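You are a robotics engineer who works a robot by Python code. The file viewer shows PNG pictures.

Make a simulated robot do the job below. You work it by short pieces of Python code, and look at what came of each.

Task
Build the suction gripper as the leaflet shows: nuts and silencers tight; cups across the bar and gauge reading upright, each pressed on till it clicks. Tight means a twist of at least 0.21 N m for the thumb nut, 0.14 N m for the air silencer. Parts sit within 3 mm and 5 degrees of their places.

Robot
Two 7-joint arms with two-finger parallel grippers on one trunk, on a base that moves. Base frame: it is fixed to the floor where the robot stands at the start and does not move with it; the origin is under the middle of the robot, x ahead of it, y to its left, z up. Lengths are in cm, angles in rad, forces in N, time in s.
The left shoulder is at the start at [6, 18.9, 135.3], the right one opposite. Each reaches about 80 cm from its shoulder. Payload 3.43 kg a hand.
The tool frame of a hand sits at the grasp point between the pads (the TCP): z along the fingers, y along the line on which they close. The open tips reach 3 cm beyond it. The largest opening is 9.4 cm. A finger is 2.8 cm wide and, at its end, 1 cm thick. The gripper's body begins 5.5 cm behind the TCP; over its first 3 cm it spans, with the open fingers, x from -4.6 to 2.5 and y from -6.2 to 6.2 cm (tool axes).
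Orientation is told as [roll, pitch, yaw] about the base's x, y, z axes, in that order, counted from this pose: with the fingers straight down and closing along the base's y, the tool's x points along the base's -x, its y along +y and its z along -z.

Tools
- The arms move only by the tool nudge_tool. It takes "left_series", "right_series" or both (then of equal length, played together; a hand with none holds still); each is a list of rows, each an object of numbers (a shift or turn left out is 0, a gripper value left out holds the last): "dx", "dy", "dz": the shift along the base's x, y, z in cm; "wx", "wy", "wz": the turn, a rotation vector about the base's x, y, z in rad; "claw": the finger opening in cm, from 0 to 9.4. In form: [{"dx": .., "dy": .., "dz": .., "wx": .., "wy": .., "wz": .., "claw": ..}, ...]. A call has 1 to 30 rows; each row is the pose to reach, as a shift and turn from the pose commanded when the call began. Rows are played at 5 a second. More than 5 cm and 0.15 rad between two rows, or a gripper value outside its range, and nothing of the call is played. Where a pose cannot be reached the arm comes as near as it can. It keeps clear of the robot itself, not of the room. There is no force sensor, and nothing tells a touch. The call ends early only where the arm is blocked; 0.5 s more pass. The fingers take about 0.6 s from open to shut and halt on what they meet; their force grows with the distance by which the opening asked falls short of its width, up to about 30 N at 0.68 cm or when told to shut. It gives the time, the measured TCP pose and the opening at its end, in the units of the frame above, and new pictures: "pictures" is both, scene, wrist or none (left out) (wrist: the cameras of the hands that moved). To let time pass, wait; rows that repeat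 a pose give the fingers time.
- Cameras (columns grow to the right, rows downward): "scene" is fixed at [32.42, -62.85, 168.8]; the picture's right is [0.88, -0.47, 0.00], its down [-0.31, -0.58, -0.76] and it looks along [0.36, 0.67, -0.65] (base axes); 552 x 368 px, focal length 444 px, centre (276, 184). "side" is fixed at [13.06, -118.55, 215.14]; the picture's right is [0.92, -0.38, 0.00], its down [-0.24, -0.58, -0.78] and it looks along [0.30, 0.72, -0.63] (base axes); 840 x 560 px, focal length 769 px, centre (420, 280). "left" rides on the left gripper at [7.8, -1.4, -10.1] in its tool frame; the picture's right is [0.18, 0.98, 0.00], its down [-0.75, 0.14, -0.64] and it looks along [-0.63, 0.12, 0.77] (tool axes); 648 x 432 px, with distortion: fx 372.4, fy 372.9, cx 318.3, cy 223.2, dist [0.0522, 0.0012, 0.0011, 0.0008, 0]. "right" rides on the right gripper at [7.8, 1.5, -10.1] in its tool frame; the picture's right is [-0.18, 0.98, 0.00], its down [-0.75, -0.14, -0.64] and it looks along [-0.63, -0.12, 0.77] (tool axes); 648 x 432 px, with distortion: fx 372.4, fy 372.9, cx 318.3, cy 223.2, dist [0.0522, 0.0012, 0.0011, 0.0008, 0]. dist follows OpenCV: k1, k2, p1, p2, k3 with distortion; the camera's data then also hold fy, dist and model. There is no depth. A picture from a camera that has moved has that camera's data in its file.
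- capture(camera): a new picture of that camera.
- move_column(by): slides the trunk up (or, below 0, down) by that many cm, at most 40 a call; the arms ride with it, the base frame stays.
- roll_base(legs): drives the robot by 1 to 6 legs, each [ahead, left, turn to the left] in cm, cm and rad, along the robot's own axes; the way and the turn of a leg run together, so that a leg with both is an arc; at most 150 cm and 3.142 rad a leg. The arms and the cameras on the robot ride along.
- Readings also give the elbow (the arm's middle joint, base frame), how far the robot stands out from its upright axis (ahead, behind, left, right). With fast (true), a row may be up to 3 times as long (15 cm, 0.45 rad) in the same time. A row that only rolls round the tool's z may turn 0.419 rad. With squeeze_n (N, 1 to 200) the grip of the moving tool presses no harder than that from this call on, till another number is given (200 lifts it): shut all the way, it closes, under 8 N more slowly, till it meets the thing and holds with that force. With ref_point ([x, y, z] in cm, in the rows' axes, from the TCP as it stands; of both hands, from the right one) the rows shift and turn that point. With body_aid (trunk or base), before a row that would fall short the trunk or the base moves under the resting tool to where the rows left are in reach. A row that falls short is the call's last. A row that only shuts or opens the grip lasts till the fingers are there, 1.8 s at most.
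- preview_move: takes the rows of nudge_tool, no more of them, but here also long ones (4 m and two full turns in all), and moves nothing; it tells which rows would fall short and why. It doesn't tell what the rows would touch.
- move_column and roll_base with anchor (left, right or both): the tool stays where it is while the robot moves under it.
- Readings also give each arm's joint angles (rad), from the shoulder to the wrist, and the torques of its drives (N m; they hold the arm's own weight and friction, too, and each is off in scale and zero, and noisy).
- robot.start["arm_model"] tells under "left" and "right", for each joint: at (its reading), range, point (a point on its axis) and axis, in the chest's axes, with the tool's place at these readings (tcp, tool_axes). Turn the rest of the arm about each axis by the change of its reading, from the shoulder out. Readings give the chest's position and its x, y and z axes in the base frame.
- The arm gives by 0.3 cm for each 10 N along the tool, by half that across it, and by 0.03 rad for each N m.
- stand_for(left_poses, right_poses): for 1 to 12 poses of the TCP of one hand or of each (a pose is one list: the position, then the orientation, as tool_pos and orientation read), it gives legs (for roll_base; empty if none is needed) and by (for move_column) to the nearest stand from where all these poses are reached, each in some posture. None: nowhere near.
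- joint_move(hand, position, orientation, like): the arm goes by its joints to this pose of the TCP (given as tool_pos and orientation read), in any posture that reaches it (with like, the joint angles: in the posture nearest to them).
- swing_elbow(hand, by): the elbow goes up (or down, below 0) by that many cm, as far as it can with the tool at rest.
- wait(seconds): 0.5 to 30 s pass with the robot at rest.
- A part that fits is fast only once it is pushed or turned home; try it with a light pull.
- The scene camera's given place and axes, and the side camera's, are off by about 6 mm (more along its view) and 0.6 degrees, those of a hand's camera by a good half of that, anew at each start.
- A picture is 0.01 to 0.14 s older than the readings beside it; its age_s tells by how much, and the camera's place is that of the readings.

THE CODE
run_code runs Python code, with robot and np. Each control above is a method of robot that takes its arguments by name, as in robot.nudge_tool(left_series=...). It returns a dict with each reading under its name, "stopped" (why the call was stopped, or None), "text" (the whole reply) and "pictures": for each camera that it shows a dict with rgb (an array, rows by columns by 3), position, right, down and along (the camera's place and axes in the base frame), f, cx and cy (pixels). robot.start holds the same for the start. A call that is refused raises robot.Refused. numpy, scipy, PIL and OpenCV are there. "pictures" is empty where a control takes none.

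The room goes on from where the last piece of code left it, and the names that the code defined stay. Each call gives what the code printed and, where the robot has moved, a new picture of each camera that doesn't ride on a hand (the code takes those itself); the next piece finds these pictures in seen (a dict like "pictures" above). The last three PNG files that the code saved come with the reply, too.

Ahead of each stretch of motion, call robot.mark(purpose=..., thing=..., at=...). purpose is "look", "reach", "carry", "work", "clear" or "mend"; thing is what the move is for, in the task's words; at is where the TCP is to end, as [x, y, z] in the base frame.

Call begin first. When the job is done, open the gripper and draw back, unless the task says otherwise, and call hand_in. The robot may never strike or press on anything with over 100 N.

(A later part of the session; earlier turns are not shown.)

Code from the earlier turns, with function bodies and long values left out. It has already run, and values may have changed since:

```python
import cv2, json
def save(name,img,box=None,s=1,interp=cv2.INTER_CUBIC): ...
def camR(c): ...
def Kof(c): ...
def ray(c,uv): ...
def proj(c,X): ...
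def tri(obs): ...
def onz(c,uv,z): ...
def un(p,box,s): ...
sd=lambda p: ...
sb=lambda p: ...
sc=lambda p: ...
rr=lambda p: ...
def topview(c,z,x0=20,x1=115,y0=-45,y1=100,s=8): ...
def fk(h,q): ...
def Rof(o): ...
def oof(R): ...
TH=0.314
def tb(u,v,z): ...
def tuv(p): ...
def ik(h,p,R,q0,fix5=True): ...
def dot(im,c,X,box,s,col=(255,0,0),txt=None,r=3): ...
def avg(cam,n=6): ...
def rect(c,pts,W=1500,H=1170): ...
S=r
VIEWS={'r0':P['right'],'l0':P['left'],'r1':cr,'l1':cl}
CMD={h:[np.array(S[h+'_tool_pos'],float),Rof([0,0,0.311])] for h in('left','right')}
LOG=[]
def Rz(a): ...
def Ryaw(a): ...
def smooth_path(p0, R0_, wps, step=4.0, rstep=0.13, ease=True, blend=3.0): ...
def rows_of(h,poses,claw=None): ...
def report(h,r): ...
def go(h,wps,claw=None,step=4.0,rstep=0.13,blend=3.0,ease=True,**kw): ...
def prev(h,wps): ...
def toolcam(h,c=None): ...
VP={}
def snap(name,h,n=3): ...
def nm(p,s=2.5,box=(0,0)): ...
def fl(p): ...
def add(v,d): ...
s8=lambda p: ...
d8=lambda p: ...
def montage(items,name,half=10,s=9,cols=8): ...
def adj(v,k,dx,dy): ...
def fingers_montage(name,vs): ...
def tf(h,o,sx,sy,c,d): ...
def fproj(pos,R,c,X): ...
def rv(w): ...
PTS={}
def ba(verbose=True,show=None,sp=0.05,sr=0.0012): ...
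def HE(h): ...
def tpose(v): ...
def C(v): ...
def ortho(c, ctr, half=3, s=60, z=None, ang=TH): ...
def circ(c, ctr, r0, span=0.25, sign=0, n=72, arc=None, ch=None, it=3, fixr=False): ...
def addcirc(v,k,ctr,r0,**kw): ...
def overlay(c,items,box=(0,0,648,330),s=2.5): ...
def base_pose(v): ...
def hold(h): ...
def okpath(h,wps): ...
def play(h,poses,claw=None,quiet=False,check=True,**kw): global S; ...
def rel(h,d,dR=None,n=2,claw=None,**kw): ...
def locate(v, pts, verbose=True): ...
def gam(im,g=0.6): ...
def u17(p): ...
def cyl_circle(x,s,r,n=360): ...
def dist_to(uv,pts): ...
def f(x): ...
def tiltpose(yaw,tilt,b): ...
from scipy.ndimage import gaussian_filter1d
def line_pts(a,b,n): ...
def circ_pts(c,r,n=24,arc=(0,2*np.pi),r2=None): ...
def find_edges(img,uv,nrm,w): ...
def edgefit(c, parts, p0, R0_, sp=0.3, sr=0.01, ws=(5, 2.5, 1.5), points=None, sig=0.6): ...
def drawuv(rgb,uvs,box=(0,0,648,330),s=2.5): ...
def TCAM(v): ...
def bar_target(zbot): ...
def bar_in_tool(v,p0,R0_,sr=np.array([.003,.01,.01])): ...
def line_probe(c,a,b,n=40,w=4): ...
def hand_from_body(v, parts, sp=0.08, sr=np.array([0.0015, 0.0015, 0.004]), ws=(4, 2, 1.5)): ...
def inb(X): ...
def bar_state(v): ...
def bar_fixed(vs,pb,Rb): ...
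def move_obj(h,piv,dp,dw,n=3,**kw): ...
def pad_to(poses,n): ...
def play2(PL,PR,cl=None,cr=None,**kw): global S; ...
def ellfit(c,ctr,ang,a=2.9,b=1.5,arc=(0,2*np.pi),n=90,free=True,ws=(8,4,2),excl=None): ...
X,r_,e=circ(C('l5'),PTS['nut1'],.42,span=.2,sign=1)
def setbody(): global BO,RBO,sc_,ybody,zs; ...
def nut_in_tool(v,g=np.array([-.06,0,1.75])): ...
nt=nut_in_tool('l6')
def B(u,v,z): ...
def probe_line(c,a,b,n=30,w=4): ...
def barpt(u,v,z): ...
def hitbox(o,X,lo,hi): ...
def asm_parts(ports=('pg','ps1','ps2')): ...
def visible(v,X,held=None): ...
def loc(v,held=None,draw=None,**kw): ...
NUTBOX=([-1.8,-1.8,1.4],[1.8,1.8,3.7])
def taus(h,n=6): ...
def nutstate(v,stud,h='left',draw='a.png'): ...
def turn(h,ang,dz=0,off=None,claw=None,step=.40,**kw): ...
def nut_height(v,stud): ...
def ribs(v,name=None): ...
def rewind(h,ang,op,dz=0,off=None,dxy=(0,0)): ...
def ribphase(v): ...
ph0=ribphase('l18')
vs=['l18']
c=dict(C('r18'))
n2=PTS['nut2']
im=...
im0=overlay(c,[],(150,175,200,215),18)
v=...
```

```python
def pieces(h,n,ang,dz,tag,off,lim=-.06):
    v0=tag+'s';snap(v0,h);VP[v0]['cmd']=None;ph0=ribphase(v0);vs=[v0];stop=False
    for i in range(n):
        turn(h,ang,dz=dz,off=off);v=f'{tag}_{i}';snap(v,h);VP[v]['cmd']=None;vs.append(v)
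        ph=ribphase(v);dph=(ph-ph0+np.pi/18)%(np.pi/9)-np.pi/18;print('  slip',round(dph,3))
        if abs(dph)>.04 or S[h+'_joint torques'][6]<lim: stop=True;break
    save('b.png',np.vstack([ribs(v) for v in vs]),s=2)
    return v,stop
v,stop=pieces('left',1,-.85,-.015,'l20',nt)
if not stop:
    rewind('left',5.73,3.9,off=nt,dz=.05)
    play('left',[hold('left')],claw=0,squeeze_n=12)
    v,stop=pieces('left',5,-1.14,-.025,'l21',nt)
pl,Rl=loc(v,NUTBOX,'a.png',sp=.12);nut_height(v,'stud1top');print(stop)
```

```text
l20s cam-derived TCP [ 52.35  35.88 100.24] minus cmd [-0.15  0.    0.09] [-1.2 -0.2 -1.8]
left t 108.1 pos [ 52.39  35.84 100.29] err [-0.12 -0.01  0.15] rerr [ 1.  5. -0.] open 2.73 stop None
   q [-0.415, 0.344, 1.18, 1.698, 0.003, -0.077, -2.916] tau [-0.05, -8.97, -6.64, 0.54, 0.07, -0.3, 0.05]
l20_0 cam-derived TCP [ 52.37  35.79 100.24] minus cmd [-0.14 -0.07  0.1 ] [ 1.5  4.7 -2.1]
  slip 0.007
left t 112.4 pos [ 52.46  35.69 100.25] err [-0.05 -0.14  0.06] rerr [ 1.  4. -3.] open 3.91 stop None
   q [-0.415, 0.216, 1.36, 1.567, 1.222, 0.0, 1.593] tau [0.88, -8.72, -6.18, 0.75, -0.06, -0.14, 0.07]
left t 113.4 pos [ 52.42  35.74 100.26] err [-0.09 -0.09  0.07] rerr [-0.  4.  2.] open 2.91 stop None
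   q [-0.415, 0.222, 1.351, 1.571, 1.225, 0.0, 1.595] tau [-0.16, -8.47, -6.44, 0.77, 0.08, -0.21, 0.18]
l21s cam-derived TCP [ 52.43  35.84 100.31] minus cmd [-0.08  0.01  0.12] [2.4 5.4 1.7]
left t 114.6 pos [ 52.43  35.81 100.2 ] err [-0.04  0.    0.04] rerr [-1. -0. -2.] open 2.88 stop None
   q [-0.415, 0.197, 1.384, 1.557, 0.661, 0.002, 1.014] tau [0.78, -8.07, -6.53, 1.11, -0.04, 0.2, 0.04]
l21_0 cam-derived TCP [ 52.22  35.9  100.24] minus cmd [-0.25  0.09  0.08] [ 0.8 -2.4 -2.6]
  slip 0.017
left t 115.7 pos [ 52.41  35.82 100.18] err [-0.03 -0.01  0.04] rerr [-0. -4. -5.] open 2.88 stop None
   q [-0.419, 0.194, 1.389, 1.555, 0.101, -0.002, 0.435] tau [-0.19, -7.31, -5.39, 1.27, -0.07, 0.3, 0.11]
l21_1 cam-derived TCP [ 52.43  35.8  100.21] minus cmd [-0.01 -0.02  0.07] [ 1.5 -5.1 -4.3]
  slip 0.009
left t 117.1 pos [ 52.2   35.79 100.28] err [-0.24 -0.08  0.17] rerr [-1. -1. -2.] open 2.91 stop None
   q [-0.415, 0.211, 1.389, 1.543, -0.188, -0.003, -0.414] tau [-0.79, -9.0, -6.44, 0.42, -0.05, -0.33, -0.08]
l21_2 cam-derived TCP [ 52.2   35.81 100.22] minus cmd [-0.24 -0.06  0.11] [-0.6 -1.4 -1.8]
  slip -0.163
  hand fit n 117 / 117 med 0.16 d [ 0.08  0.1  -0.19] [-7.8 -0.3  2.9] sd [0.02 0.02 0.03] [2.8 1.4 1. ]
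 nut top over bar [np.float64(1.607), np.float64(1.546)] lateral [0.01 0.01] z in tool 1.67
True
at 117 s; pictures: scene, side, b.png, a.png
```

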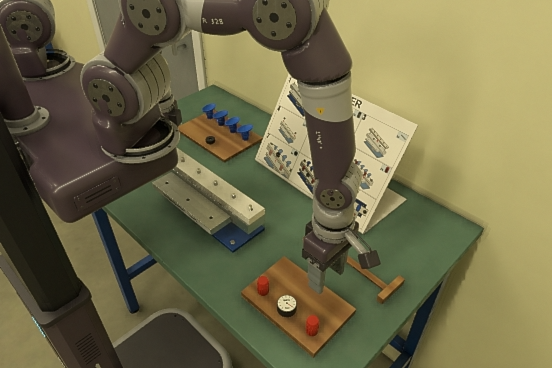

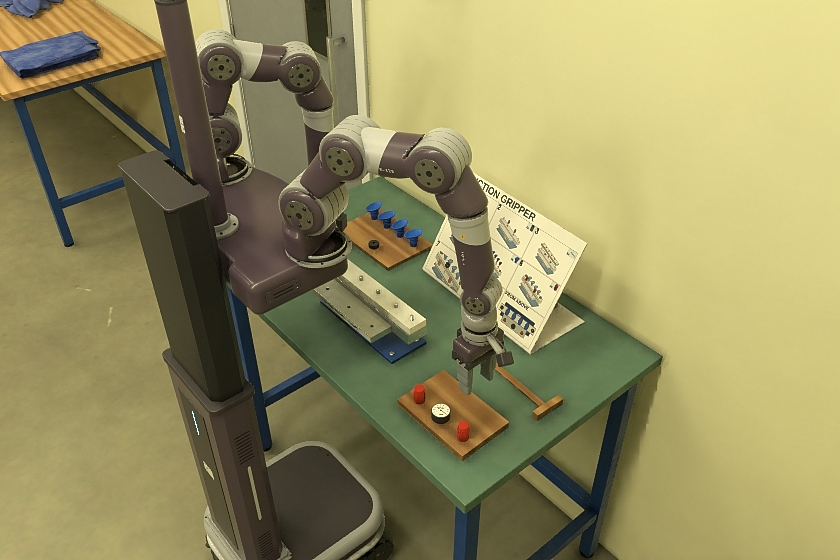

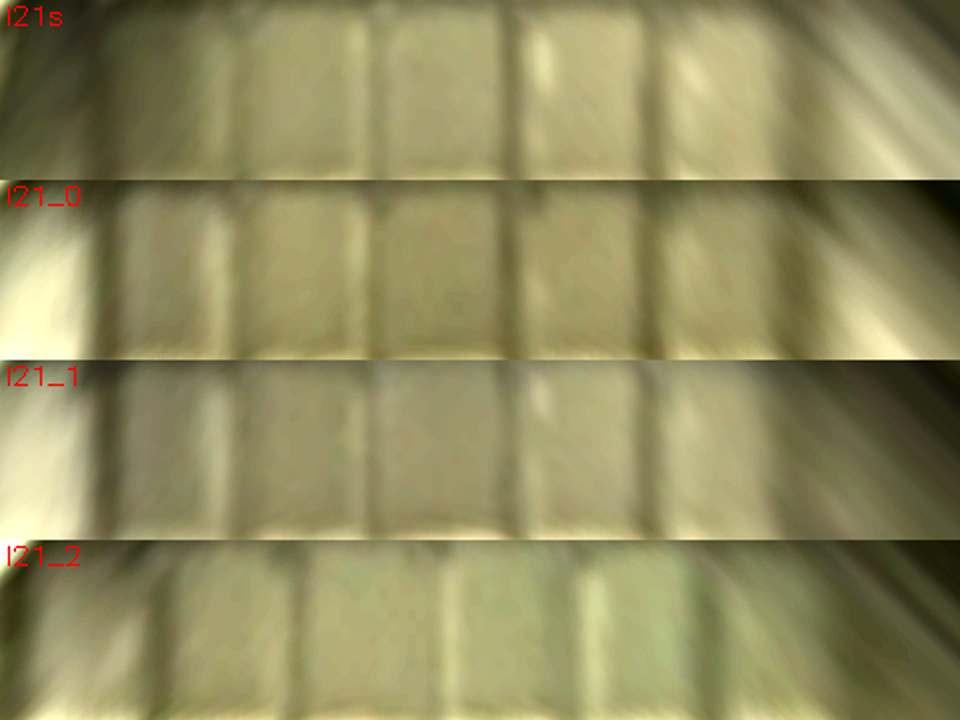

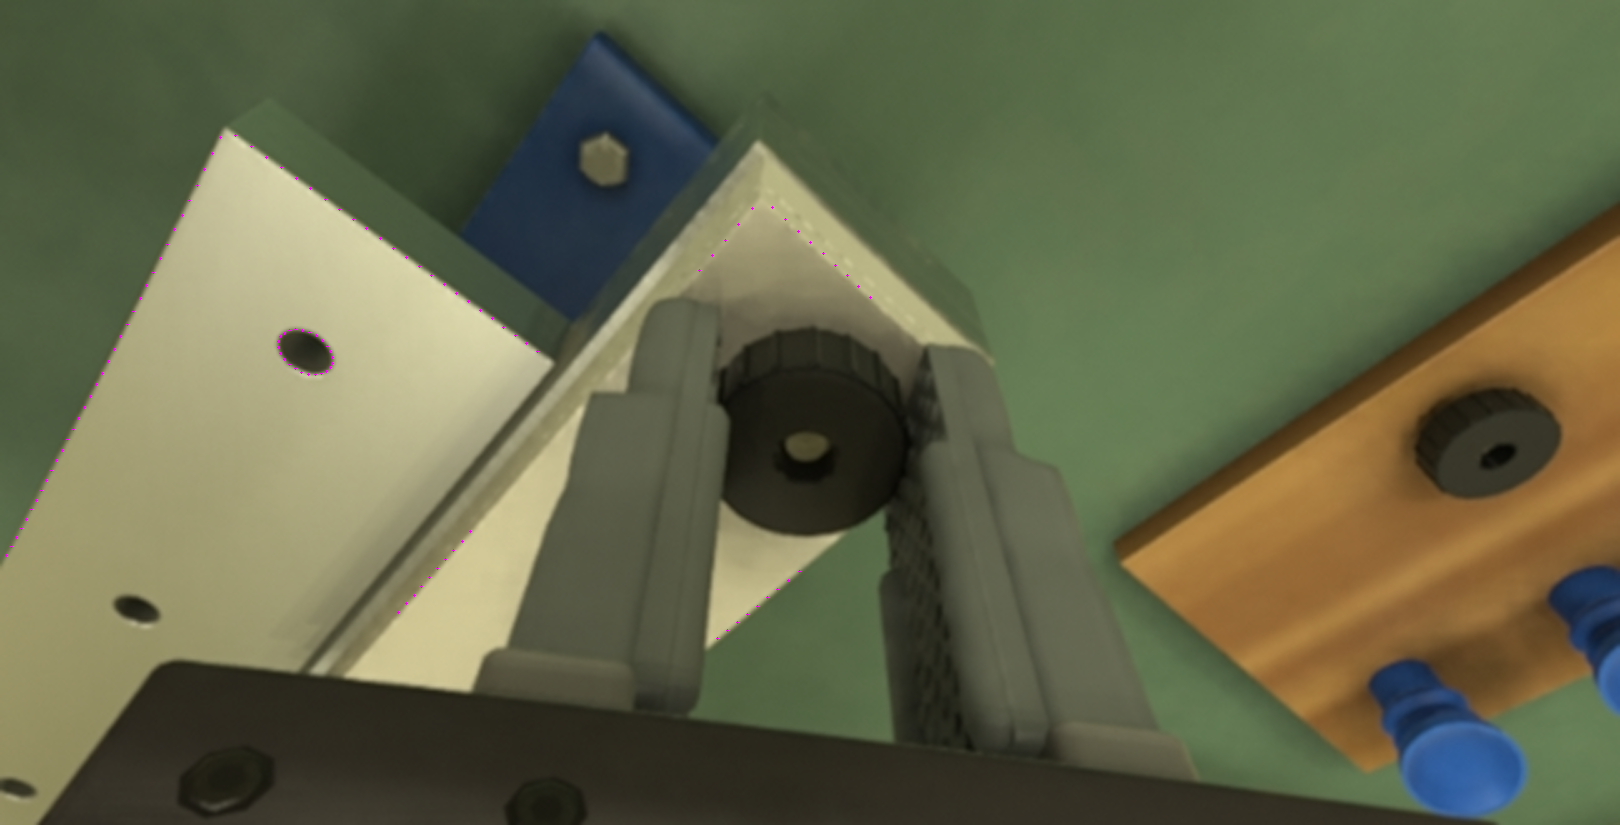

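```python
base7=np.median([l[3]['left_joint torques'][6] for l in LOG]);base5=np.median([l[3]['left_joint torques'][4] for l in LOG]);print('baseline',base7,base5,np.std([l[3]['left_joint torques'][6] for l in LOG if l[0]=='right']))
robot.mark(purpose="work",thing="first thumb nut, tighten",at=[float(x) for x in CMD['left'][0]])
ph0=ribphase('l21_2')
for i in range(2):
    turn('left',-.14,off=nt,squeeze_n=20);v=f'l22_{i}';snap(v,'left');VP[v]['cmd']=None
    ph=ribphase(v);print('  slip',round((ph-ph0+np.pi/18)%(np.pi/9)-np.pi/18,3),'twist',round(S['left_joint torques'][6]-base7,2),round(S['left_joint torques'][4]-base5,2));ph0=ph
    if S['left_joint torques'][6]-base7<-.33: break
save('b.png',np.vstack([ribs(v) for v in['l21_2']+[f'l22_{k}' for k in range(i+1)]]),s=2)
```

```text
baseline 0.1 0.0 0.03094574104604524
left t 117.8 pos [ 52.36  35.69 100.21] err [-0.08 -0.18  0.1 ] rerr [2. 3. 2.] open 2.94 stop None
   q [-0.419, 0.199, 1.408, 1.525, -0.258, 0.012, -0.478] tau [-1.31, -8.24, -5.98, 0.73, -0.17, -0.02, -0.12]
l22_0 cam-derived TCP [ 52.44  35.73 100.09] minus cmd [-0.   -0.14 -0.02] [1.9 3.1 1.3]
  slip 0.154 twist -0.22 -0.17
left t 118.4 pos [ 52.38  35.66 100.19] err [-0.07 -0.22  0.08] rerr [ 4. -2.  1.] open 2.84 stop None
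   q [-0.419, 0.19, 1.421, 1.517, -0.328, 0.01, -0.548] tau [0.53, -7.56, -6.16, 0.38, -0.12, -0.02, -0.06]
l22_1 cam-derived TCP [ 52.3   35.67 100.13] minus cmd [-0.15 -0.2   0.02] [ 3.7 -3.6  1.5]
  slip 0.159 twist -0.16 -0.12
at 118 s; pictures: scene, side, b.png
```

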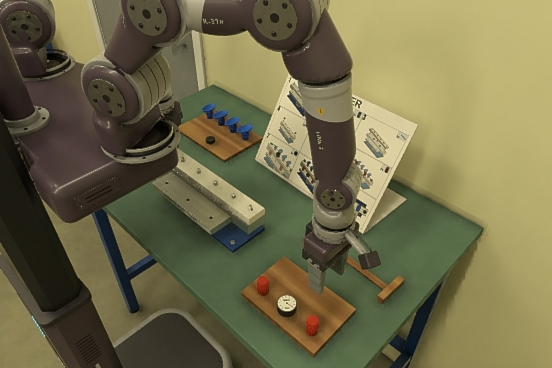

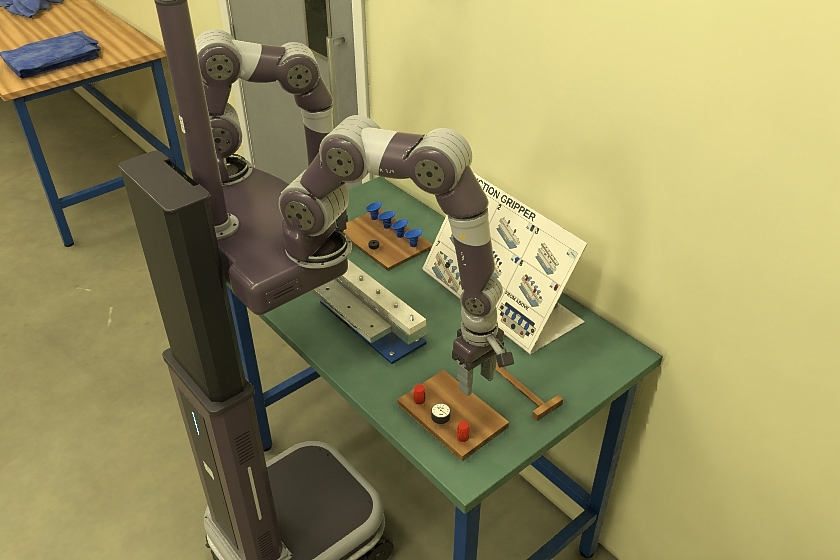

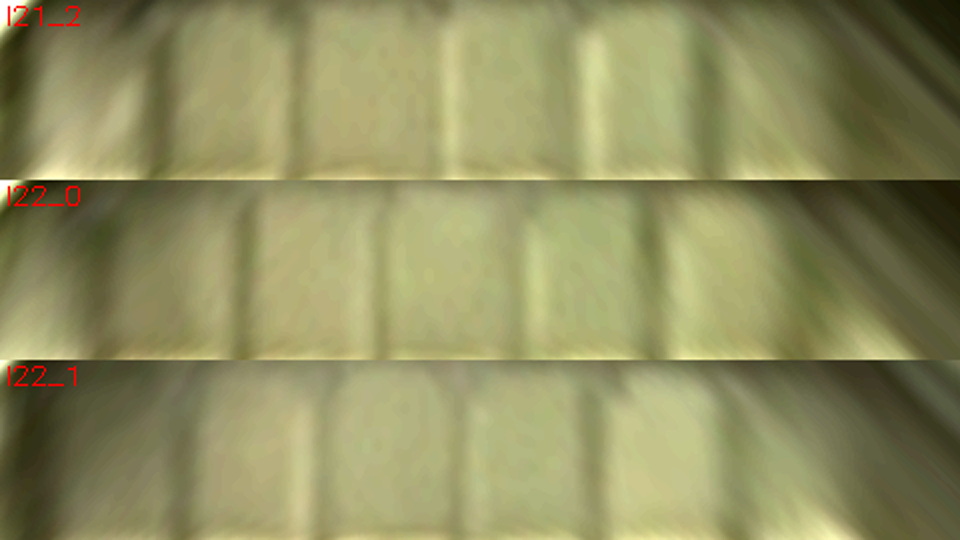

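```python
turn('left',-.33,off=nt,squeeze_n=22);v='l23';snap(v,'left');VP[v]['cmd']=None
ph=ribphase(v);print('  slip',round((ph-ph0+np.pi/18)%(np.pi/9)-np.pi/18,3),'twist',round(S['left_joint torques'][6]-base7,2),round(S['left_joint torques'][4]-base5,2));ph0=ph
```

```text
left t 119.4 pos [ 52.38  35.69 100.18] err [-0.08 -0.19  0.07] rerr [ 3.  1. 11.] open 2.74 stop None
   q [-0.417, 0.206, 1.4, 1.531, -0.489, 0.007, -0.71] tau [-0.36, -8.26, -5.93, -0.06, -0.24, -0.01, -0.2]
l23 cam-derived TCP [ 52.37  35.75 100.18] minus cmd [-0.09 -0.13  0.07] [ 3.6  2.  10.5]
  slip -0.087 twist -0.3 -0.24
at 119 s; pictures: scene, side
```

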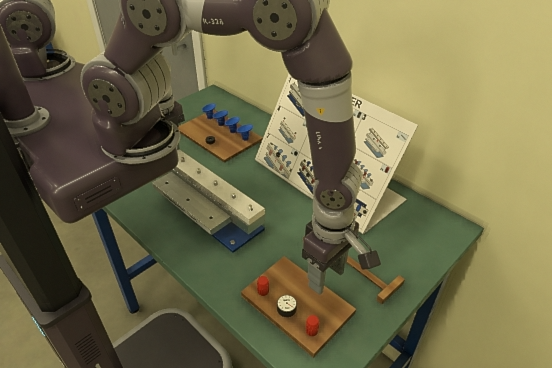

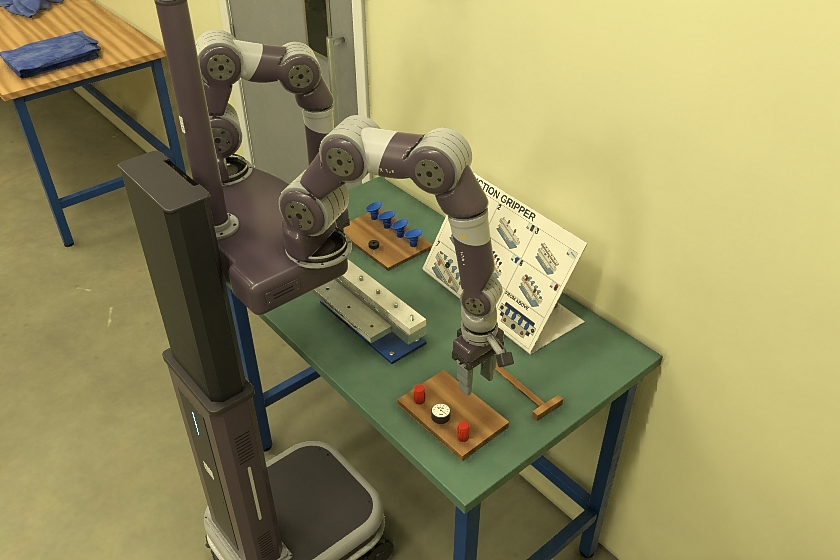

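```python
turn('left',-.1,off=nt,squeeze_n=22);v='l24';snap(v,'left');VP[v]['cmd']=None
ph=ribphase(v);print('  slip',round((ph-ph0+np.pi/18)%(np.pi/9)-np.pi/18,3),'twist',round(S['left_joint torques'][6]-base7,2),round(S['left_joint torques'][4]-base5,2));ph0=ph
pl,Rl=loc(v,NUTBOX,'a.png',sp=.12);nut_height(v,'stud1top')
```

```text
left t 120.0 pos [ 52.37  35.68 100.17] err [-0.09 -0.2   0.06] rerr [-0. -5. 12.] open 2.81 stop None
   q [-0.415, 0.197, 1.414, 1.525, -0.541, 0.002, -0.761] tau [-0.11, -7.05, -6.08, 0.63, -0.44, -0.08, -0.36]
l24 cam-derived TCP [ 52.27  35.8  100.13] minus cmd [-0.2  -0.09  0.02] [ 2.8 -4.5 11.3]
  slip 0.044 twist -0.46 -0.44
  hand fit n 46 / 46 med 0.24 d [0.02 0.15 0.01] [-0.8 -0.2  8.1] sd [0.02 0.02 0.03] [1.8 1.5 2. ]
 nut top over bar [np.float64(1.664), np.float64(1.617)] lateral [-0. -0.] z in tool 1.71
at 120 s; pictures: scene, side, a.png
```

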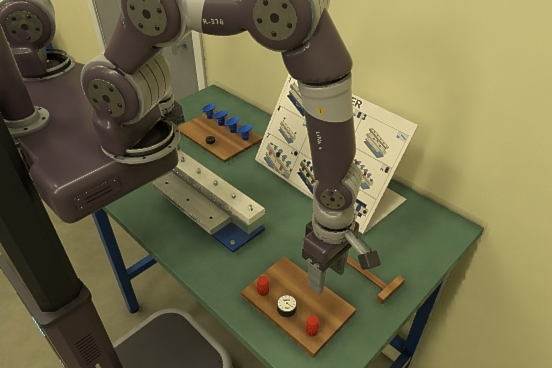

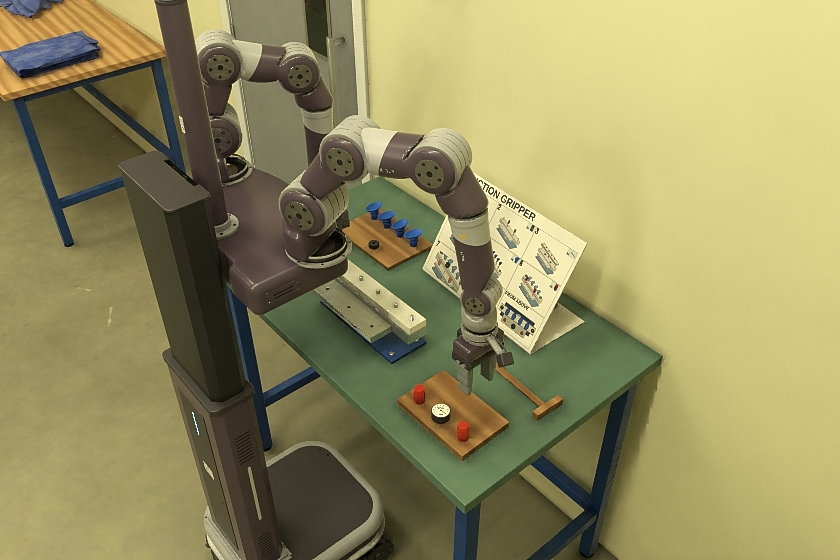

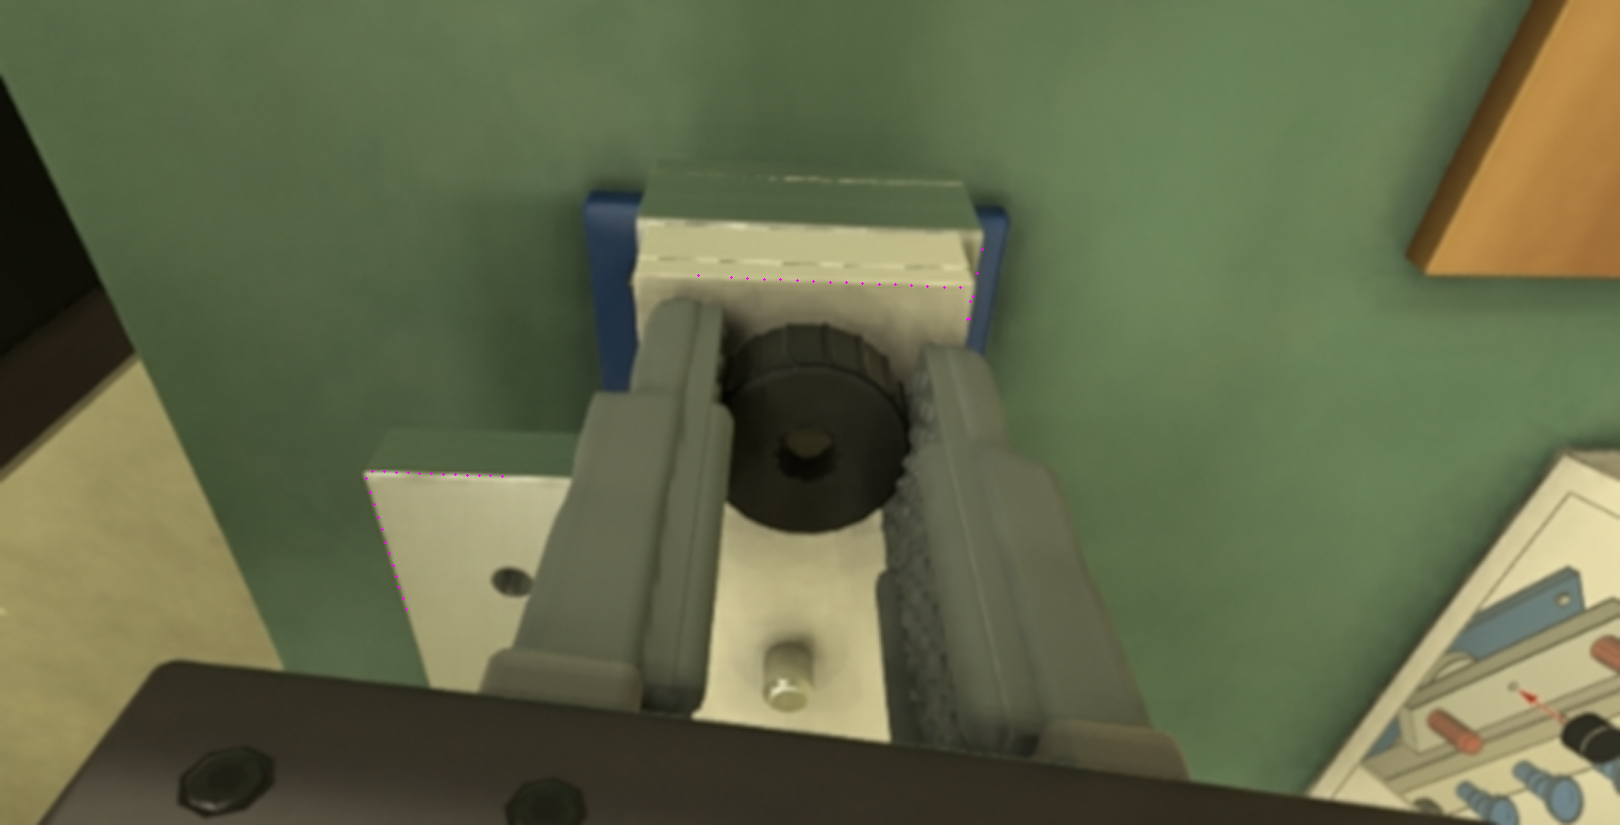

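```python
def yaw_of(R): return np.arctan2(-R[0,1],R[1,1])
def go_yaw(h,pts,dyaw,claw=None,step=4.0,blend=3.0,t0=0.,t1=1.,rmax=.38,run=True,**kw):
    # path through pts with a pure roll about the tool's axis spread over it
    p,R=CMD[h]
    L=sum(np.linalg.norm(np.array(b,float)-np.array(a,float)) for a,b in zip([p]+pts[:-1],pts))
    need=abs(dyaw)/rmax*1.25/(t1-t0);step=min(step,L/max(need,1e-6))
    ps=[q for q,_ in smooth_path(p,R,[(q,R) for q in pts],step=step,blend=blend)];n=len(ps)
    t=np.clip((np.arange(1,n+1)/n-t0)/(t1-t0),0,1);s=.6*t+.4*(3*t*t-2*t**3)
    poses=[(q,R@Rz(-dyaw*x)) for q,x in zip(ps,s)]
    return play(h,poses,claw,**kw) if run else poses
n2=PTS['nut2']
robot.mark(purpose="clear",thing="first thumb nut",at=[float(x) for x in CMD['left'][0]+[0,0,3]])
play('left',[hold('left')],claw=4.3)
robot.mark(purpose="reach",thing="second thumb nut",at=[float(n2[0]),float(n2[1]),89.6])
p,R=CMD['left'];y0=yaw_of(R)-TH;print(y0)
go_yaw('left',[p+[0,0,3.2],tb(30,21,103),np.array([n2[0]+.15,n2[1]+.08,97]),np.array([n2[0]+.15,n2[1]+.08,93])],1.75-y0,blend=2,t0=.06,t1=.9)
c=snap('l25','left');VP['l25']['cmd']=None
X=addcirc('l25','nut2',PTS['nut2'],.42,span=.25,sign=1)
save('a.png',overlay(C('l25'),[(X,.42,(255,0,255)),(X,1.5,(255,0,255))]))
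```

```text
left t 120.5 pos [ 52.35  35.64 100.2 ] err [-0.11 -0.24  0.09] rerr [ 2. -3.  2.] open 4.33 stop None
   q [-0.417, 0.197, 1.41, 1.527, -0.545, 0.002, -0.763] tau [0.15, -8.02, -6.73, 0.54, -0.09, -0.11, 0.06]
-1.7299999999999984
Traceback (most recent call last):
  File "code84", line 17, in <module>
    go_yaw('left',[p+[0,0,3.2],tb(30,21,103),np.array([n2[0]+.15,n2[1]+.08,97]),np.array([n2[0]+.15,n2[1]+.08,93])],1.75-y0,blend=2,t0=.06,t1=.9)
    ~~~~~~^^^^^^^^^^^^^^^^^^^^^^^^^^^^^^^^^^^^^^^^^^^^^^^^^^^^^^^^^^^^^^^^^^^^^^^^^^^^^^^^^^^^^^^^^^^^^^^^^^^^^^^^^^^^^^^^^^^^^^^^^^^^^^^^^^^^^^^
  File "code84", line 11, in go_yaw
    return play(h,poses,claw,**kw) if run else poses
           ~~~~^^^^^^^^^^^^^^^^^^^
  File "code23", line 7, in play
    if 'fall short' in t: raise RuntimeError(t)
                          ^^^^^^^^^^^^^^^^^^^^^
RuntimeError: left hand would fall short: row 13, 14, 15, 16 (row 13: joint 7 at its end (1 is at the shoulder); short by 0.6 cm and 1.641 rad; another posture of the arm reaches the last pose; with body_aid the robot looks for a place from which the rows are in reach)
at 121 s; pictures: scene, side
```

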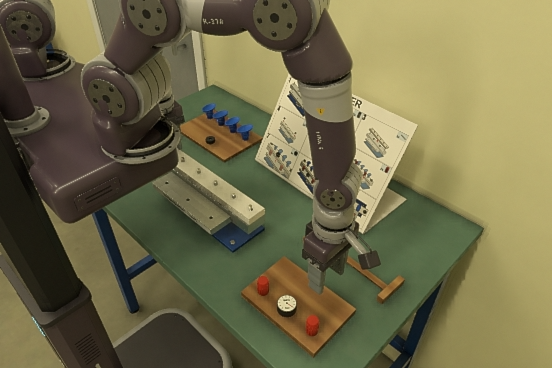

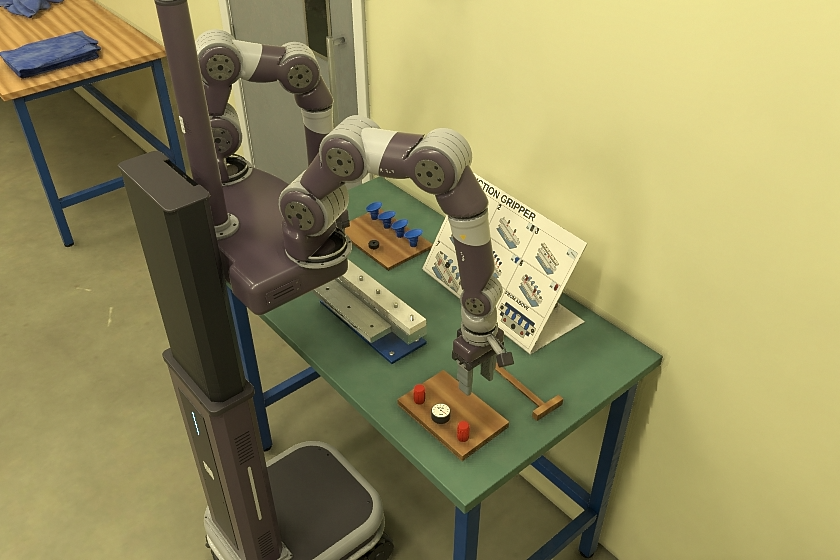

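```python
p,R=CMD['left'];tgt=[np.array([n2[0]+.15,n2[1]+.08,97]),np.array([n2[0]+.15,n2[1]+.08,93])]
def two_stage(h,lift,y1,pts,y2,nl=4):
    p,R=CMD[h];A=[(p+np.array([0,0,lift])*min(1,(i+1)/(nl-1)),R@Rz(-y1*((i+1)/nl))) for i in range(nl)]
    keep=CMD[h];CMD[h]=list(A[-1]);Bp=go_yaw(h,pts,y2-y1,blend=2,t1=.85,run=False);CMD[h]=keep
    return A+Bp
for y1 in(.6,.9,1.1,1.3,1.5):
    poses=two_stage('left',2.8,y1,[tb(30,21,102.5)]+tgt,1.75-y0);print(y1,len(poses),okpath('left',poses)[1][:130])
```

```text
0.6 17 left hand would fall short: row 14, 15, 16, 17 (row 14: joint 7 at its end (1 is at the shoulder); short by 0.6 cm and 1.588 rad; 
0.9 16 left hand would fall short: row 13, 14, 15, 16 (row 13: joint 7 at its end (1 is at the shoulder); short by 0.7 cm and 1.588 rad; 
1.1 15 left hand would fall short: row 12, 13, 14, 15 (row 12: joint 7 at its end (1 is at the shoulder); short by 0.7 cm and 1.623 rad; 
1.3 14 left hand would fall short: row 11, 12, 13, 14 (row 11: joint 7 at its end (1 is at the shoulder); short by 0.9 cm and 1.623 rad; 
1.5 14 left hand would fall short: row 11, 12, 13, 14 (row 11: joint 7 at its end (1 is at the shoulder); short by 0.9 cm and 1.571 rad;
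at 121 s; pictures: scene, side
```

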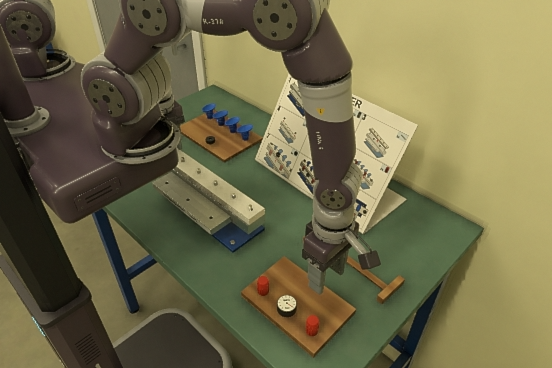

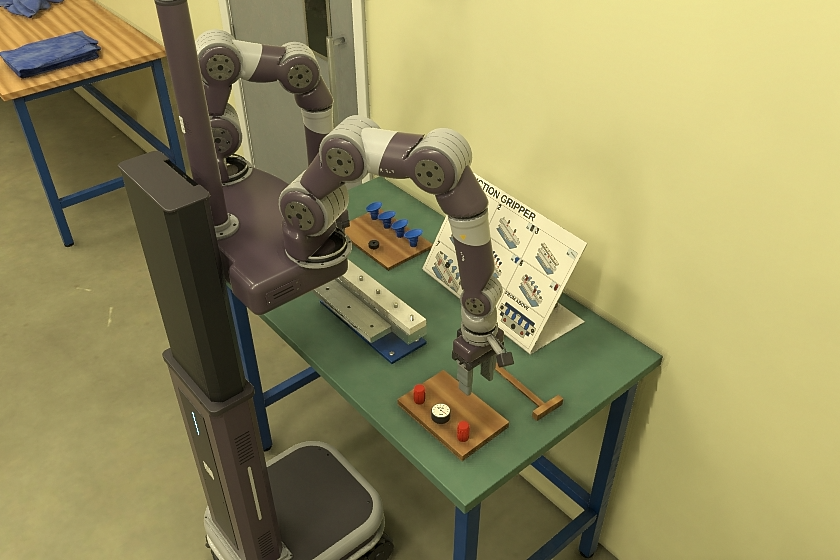

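```python
for lift,nl,y1 in((2.5,2,0),(2.8,2,.5),(4,2,0),(2.5,3,.3),(2.8,6,2.2),(2.8,8,3.0)):
  for t0 in(0,.3):
    p,R=CMD['left'];A=[(p+np.array([0,0,lift])*min(1,(i+1)/nl),R@Rz(-y1*((i+1)/nl))) for i in range(nl)]
    keep=CMD['left'];CMD['left']=list(A[-1]);Bp=go_yaw('left',[tb(30,21,103)]+tgt,1.75-y0-y1,blend=2,t0=t0,t1=.95,run=False);CMD['left']=keep
    print(lift,nl,y1,t0,len(A+Bp),okpath('left',A+Bp)[1][:130])
```

```text
2.5 2 0 0 16 left hand would fall short: row 14, 15, 16 (row 14: joint 7 at its end (1 is at the shoulder); short by 0.6 cm and 1.641 rad; anot
2.5 2 0 0.3 22 left hand would fall short: row 20, 21, 22 (row 20: joint 7 at its end (1 is at the shoulder); short by 0.4 cm and 1.588 rad; anot
2.8 2 0.5 0 14 left hand would fall short: row 12, 13, 14 (row 12: joint 7 at its end (1 is at the shoulder); short by 0.6 cm and 1.676 rad; anot
2.8 2 0.5 0.3 19 left hand would fall short: row 17, 18, 19 (row 17: joint 7 at its end (1 is at the shoulder); short by 0.4 cm and 1.623 rad; anot
4 2 0 0 16 left hand would fall short: row 14, 15, 16 (row 14: joint 7 at its end (1 is at the shoulder); short by 0.6 cm and 1.641 rad; anot
4 2 0 0.3 22 left hand would fall short: row 20, 21, 22 (row 20: joint 7 at its end (1 is at the shoulder); short by 0.4 cm and 1.588 rad; anot
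2.5 3 0.3 0 16 left hand would fall short: row 14, 15, 16 (row 14: joint 7 at its end (1 is at the shoulder); short by 0.6 cm and 1.641 rad; anot
2.5 3 0.3 0.3 21 left hand would fall short: row 19, 20, 21 (row 19: joint 7 at its end (1 is at the shoulder); short by 0.4 cm and 1.623 rad; anot
2.8 6 2.2 0 15 left hand would fall short: row 13, 14, 15 (row 13: joint 7 at its end (1 is at the shoulder); short by 0.9 cm and 1.553 rad; anot
2.8 6 2.2 0.3 15 left hand would fall short: row 13, 14, 15 (row 13: joint 7 at its end (1 is at the shoulder); short by 0.9 cm and 1.676 rad; anot
2.8 8 3.0 0 17 left hand would fall short: row 13, 14, 15, 16, 17 (row 13: joint 5 at its end (1 is at the shoulder); short by 2.4 cm and 0.052 r
2.8 8 3.0 0.3 17 left hand would fall short: row 13, 14, 15, 16, 17 (row 13: joint 7 at its end (1 is at the shoulder); short by 0.9 cm and 1.518 r
at 121 s; pictures: scene, side
```

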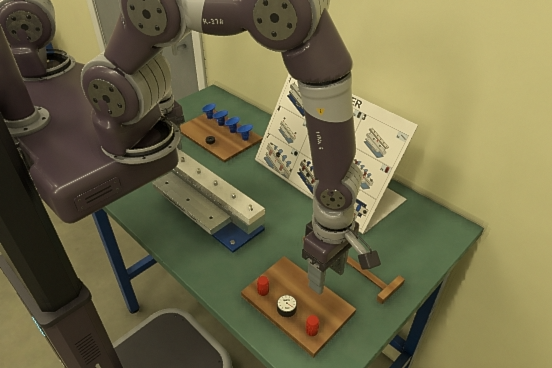

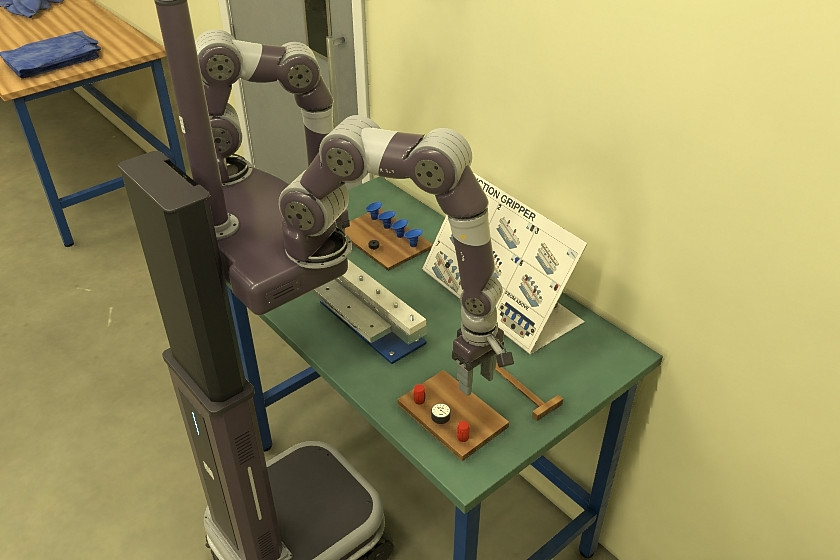

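```python
def chest(): return np.array(S['chest position']),np.array(S['chest axes']).T
def plan_joint(h,pt,Rt,qs):
    pc,Rc=chest();q,e=ik(h,Rc.T@(np.array(pt)-pc),Rc.T@Rt,np.array(qs,float));q0=np.array(S[h+'_joint angles']);print('q',q,e)
    for t in np.linspace(0,1,7):
        pp,RR,_=fk(h,q0+(q-q0)*t);print('  ',tuv(pc+Rc@pp),'cam',tuv(pc+Rc@(pp+RR@np.array([7.8,0,-10.1]))),'axis',(Rc@RR)[:,2])
    return q
def jmove(h,pt,Rt,q):
    global S
    r=robot.joint_move(hand=h,position=[float(x) for x in pt],orientation=[float(x) for x in oof(Rt)],like=[float(x) for x in q]);S=r;CMD[h]=[np.array(pt,float),Rt];report(h,r);return r
p,R=CMD['left']
play('left',[(p+[0,0,z],R) for z in(1.2,3.0)])
pt=np.array([n2[0],n2[1],99.]);Rt=Ryaw(TH+1.75)
q=plan_joint('left',pt,Rt,[0,.9,.5,1.35,0,.35,1.8])
```

```text
left t 121.4 pos [ 52.31  35.89 103.18] err [-0.15  0.01  0.07] rerr [ 1. -4. -0.] open 4.33 stop None
   q [-0.414, 0.161, 1.265, 1.709, -0.546, 0.002, -0.766] tau [-0.05, -7.96, -6.95, 0.79, 0.03, -0.09, 0.12]
q [-0.04  0.91  0.55  1.39  0.01  0.3   1.78] 2.4244712863752636e-06
   [ 18.56  16.55 103.23] cam [ 19.74  24.25 113.34] axis [ 0.  0. -1.]
   [ 22.36  17.12 102.92] cam [ 18.99  24.04 113.11] axis [ 0.01  0.02 -1.  ]
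   [ 25.95  18.02 102.45] cam [ 19.17  21.88 112.55] axis [ 0.01  0.04 -1.  ]
   [ 29.31  19.2  101.8 ] cam [ 21.34  18.7  111.76] axis [ 0.    0.04 -1.  ]
   [ 32.42  20.62 101.  ] cam [ 25.85  15.9  110.87] axis [-0.    0.04 -1.  ]
   [ 35.28  22.23 100.06] cam [ 32.22  14.81 109.98] axis [-0.    0.02 -1.  ]
   [37.88 24.01 99.  ] cam [ 39.27  16.33 109.1 ] axis [-0. -0. -1.]
at 121 s; pictures: scene, side
```

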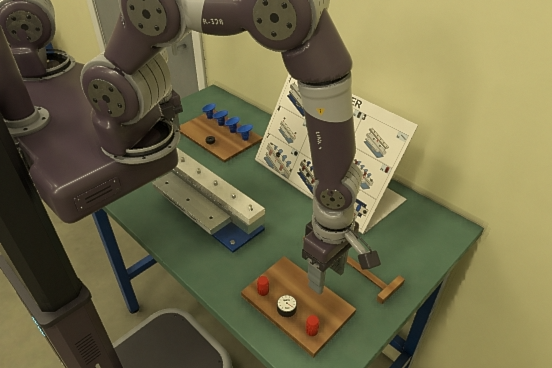

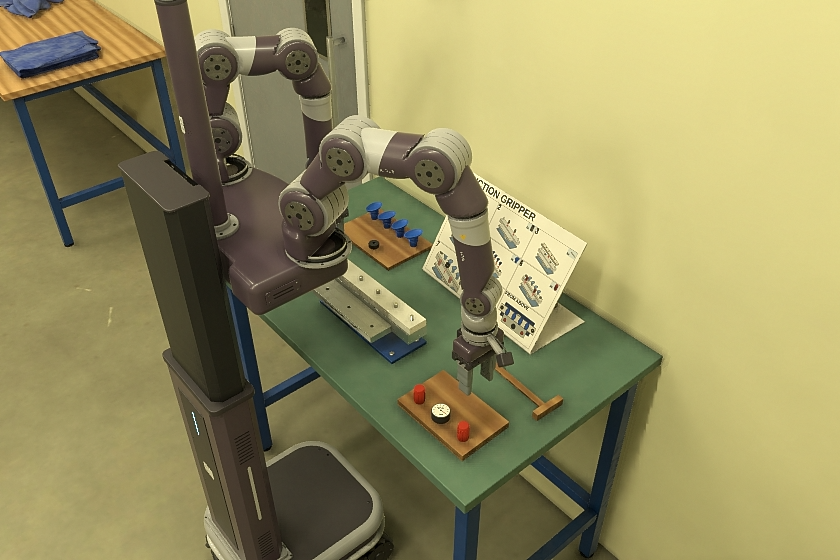

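```python
pt=np.array([n2[0],n2[1],94.]);q=plan_joint('left',pt,Rt,q)
jmove('left',pt,Rt,q)
c=snap('l25','left');VP['l25']['cmd']=None
X=addcirc('l25','nut2',PTS['nut2'],.42,span=.25,sign=1)
save('a.png',overlay(C('l25'),[(X,.42,(255,0,255)),(X,1.5,(255,0,255))]))
```

```text
q [-0.04  1.07  0.54  1.27  0.01  0.26  1.78] 4.473556319881887e-06
   [ 18.56  16.55 103.23] cam [ 19.74  24.25 113.34] axis [ 0.  0. -1.]
   [ 22.51  17.   102.35] cam [ 19.17  23.95 112.53] axis [ 0.01  0.02 -1.  ]
   [ 26.23  17.84 101.18] cam [ 19.48  21.74 111.28] axis [ 0.01  0.03 -1.  ]
   [29.67 19.01 99.73] cam [ 21.72  18.56 109.7 ] axis [ 0.    0.04 -1.  ]
   [32.78 20.46 98.02] cam [ 26.22  15.79 107.92] axis [-0.    0.03 -1.  ]
   [35.52 22.15 96.1 ] cam [ 32.46  14.76 106.04] axis [-0.    0.02 -1.  ]
   [37.88 24.01 94.  ] cam [ 39.27  16.33 104.1 ] axis [-0. -0. -1.]
left t 124.0 pos [68.34 48.87 94.05] err [0.13 0.04 0.05] rerr [ 0. -1.  4.] open 4.33 stop None
   q [-0.038, 0.927, 0.881, 0.988, 0.002, 0.342, 1.794] tau [0.51, -14.87, -7.91, -0.68, -0.08, -0.18, 0.13]
l25 cam-derived TCP [68.14 48.85 93.98] minus cmd [-0.07  0.02 -0.02] [ 1.  -1.6  2.6]
l25 nut2 [68.19 48.84 87.9 ] 0.431 0.012
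at 124 s; pictures: scene, side, a.png
```

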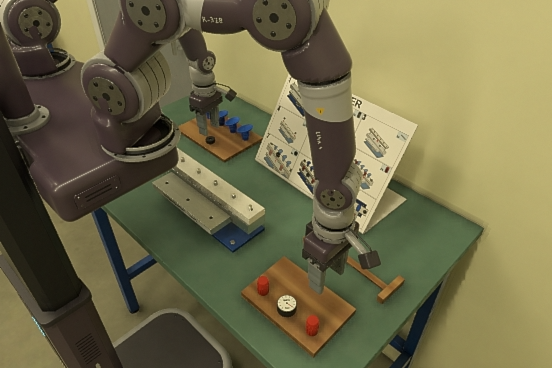

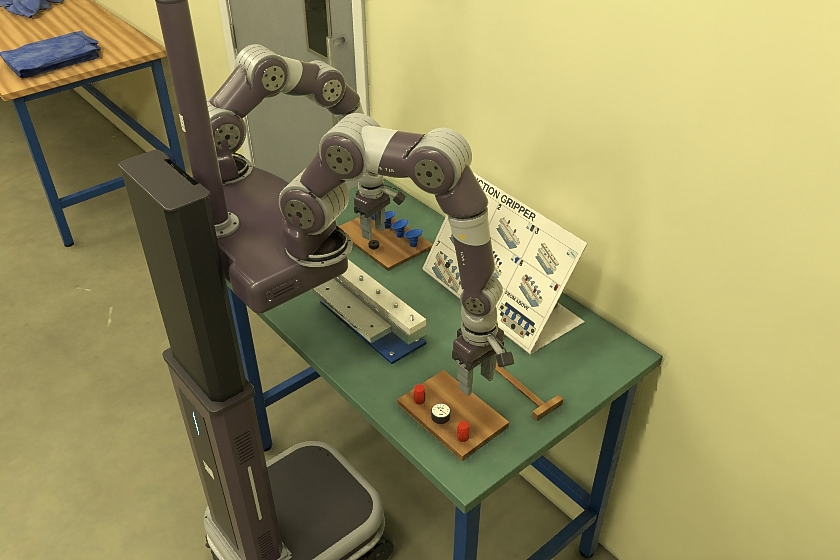

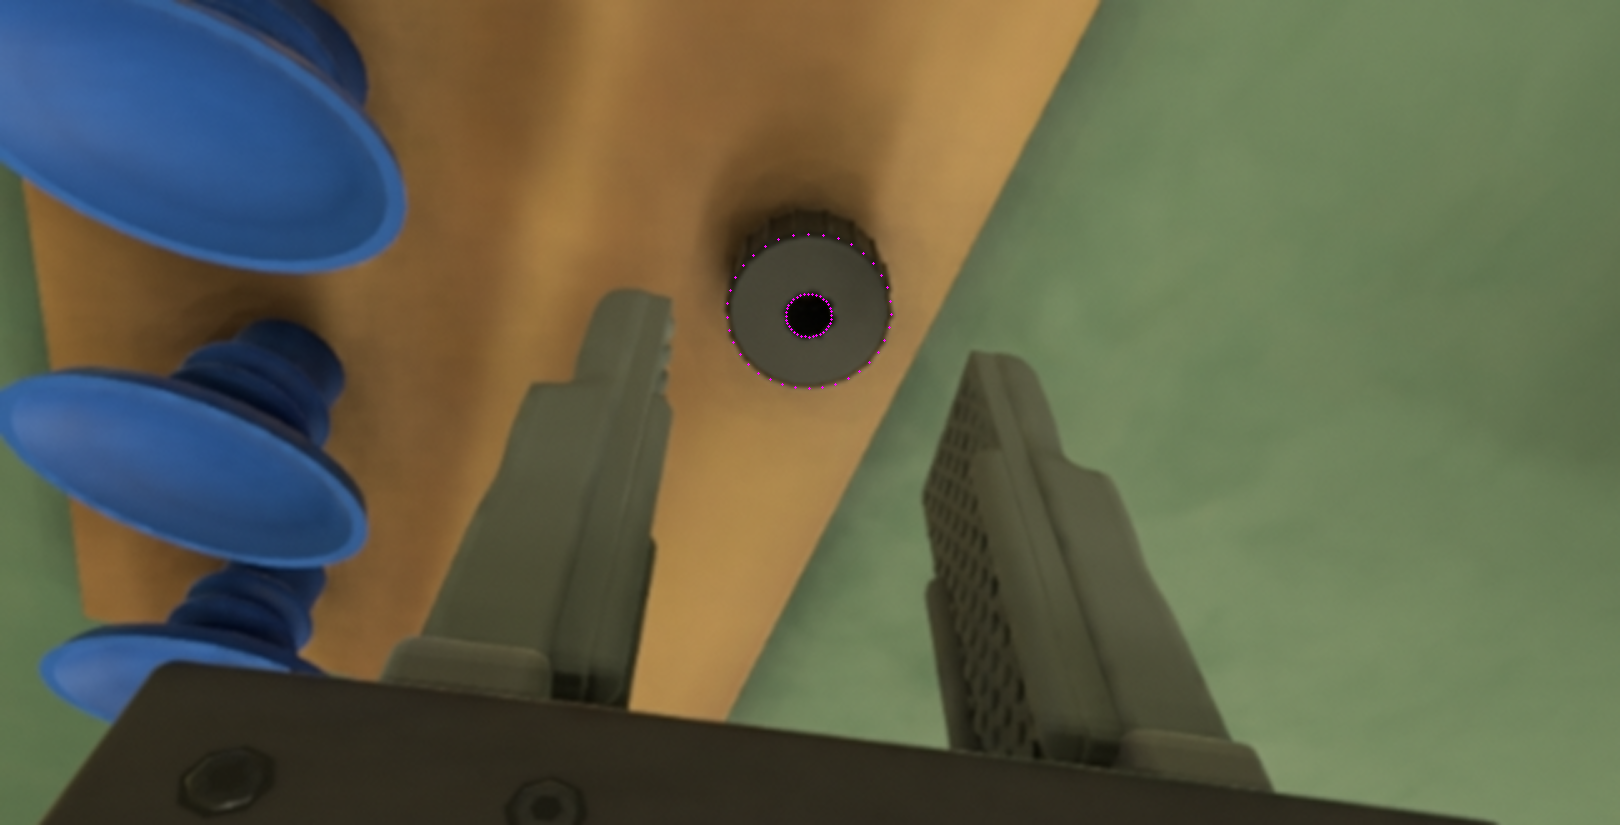

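```python
pl,Rl=tpose('l25');p,R=CMD['left'];d=np.array([X[0],X[1],89.66])-pl
play('left',[(p+d*[.8,.8,.45],R),(p+d*[1,1,.85],R),(p+d,R)])
c=snap('l26','left');VP['l26']['cmd']=None
X=addcirc('l26','nut2',PTS['nut2'],.42,span=.25,sign=1);pl,Rl=tpose('l26');e=Rl.T@(X-pl);print('in tool',e,circ(C('l26'),X,1.5,sign=1,arc=(TH+1.75-1.2,TH+1.75+1.2)))
assert np.abs(e[:2]).max()<.3
p,R=CMD['left'];d=Rl@(e*[.8,.8,0])
play('left',[(p+d,R)]*3,claw=0,squeeze_n=25)
assert 2.6<S['left_opening']<3.15
snap('l27','left');VP['l27']['cmd']=None
s2=PTS['stud2top']
robot.mark(purpose="carry",thing="second thumb nut onto the right stud",at=[float(s2[0]),float(s2[1]),100.8])
p,R=CMD['left']
go('left',[(p+[0,0,6],R),(tb(28,10,104.3),R),([s2[0]+.1,s2[1]+.05,104.3],R)],blend=3)
c=snap('l28','left');VP['l28']['cmd']=None
save('a.png',c['rgb'],(0,0,648,330),2.5)
```

```text
left t 125.1 pos [68.13 48.89 89.69] err [-0.03  0.08  0.04] rerr [2. 2. 0.] open 4.33 stop None
   q [-0.038, 1.101, 0.836, 0.878, -0.003, 0.326, 1.794] tau [0.1, -14.9, -7.13, -1.13, 0.03, -0.21, 0.08]
l26 cam-derived TCP [68.03 48.94 89.65] minus cmd [-0.13  0.13  0.01] [ 2.3  1.7 -1.2]
l26 nut2 [68.18 48.87 87.9 ] 0.429 0.011
in tool [ 0.09 -0.07  1.77] (array([68.18, 48.85, 87.9 ]), np.float64(1.5022229658177475), 0.0048813808747701914)
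left t 126.2 pos [68.17 48.94 89.64] err [-0.07  0.17 -0.01] rerr [0. 1. 0.] open 2.79 stop None
   q [-0.04, 1.101, 0.834, 0.878, -0.002, 0.326, 1.794] tau [0.44, -15.02, -7.69, -1.23, -0.01, -0.12, 0.1]
l27 cam-derived TCP [68.14 48.88 89.7 ] minus cmd [-0.1   0.11  0.06] [ 2.5  3.3 -0.3]
left t 129.7 pos [ 62.27   5.24 104.31] err [ 0.01 -0.16  0.01] rerr [ 1. -0. -0.] open 2.79 stop None
   q [-1.101, 0.803, 0.709, 1.012, 0.0, 0.616, 2.854] tau [0.78, -16.3, -9.15, -2.21, 0.06, -0.25, 0.06]
l28 cam-derived TCP [ 62.31   5.48 104.21] minus cmd [ 0.06  0.08 -0.09] [ 0.1  0.3 -0.8]
at 130 s; pictures: scene, side, a.png
```

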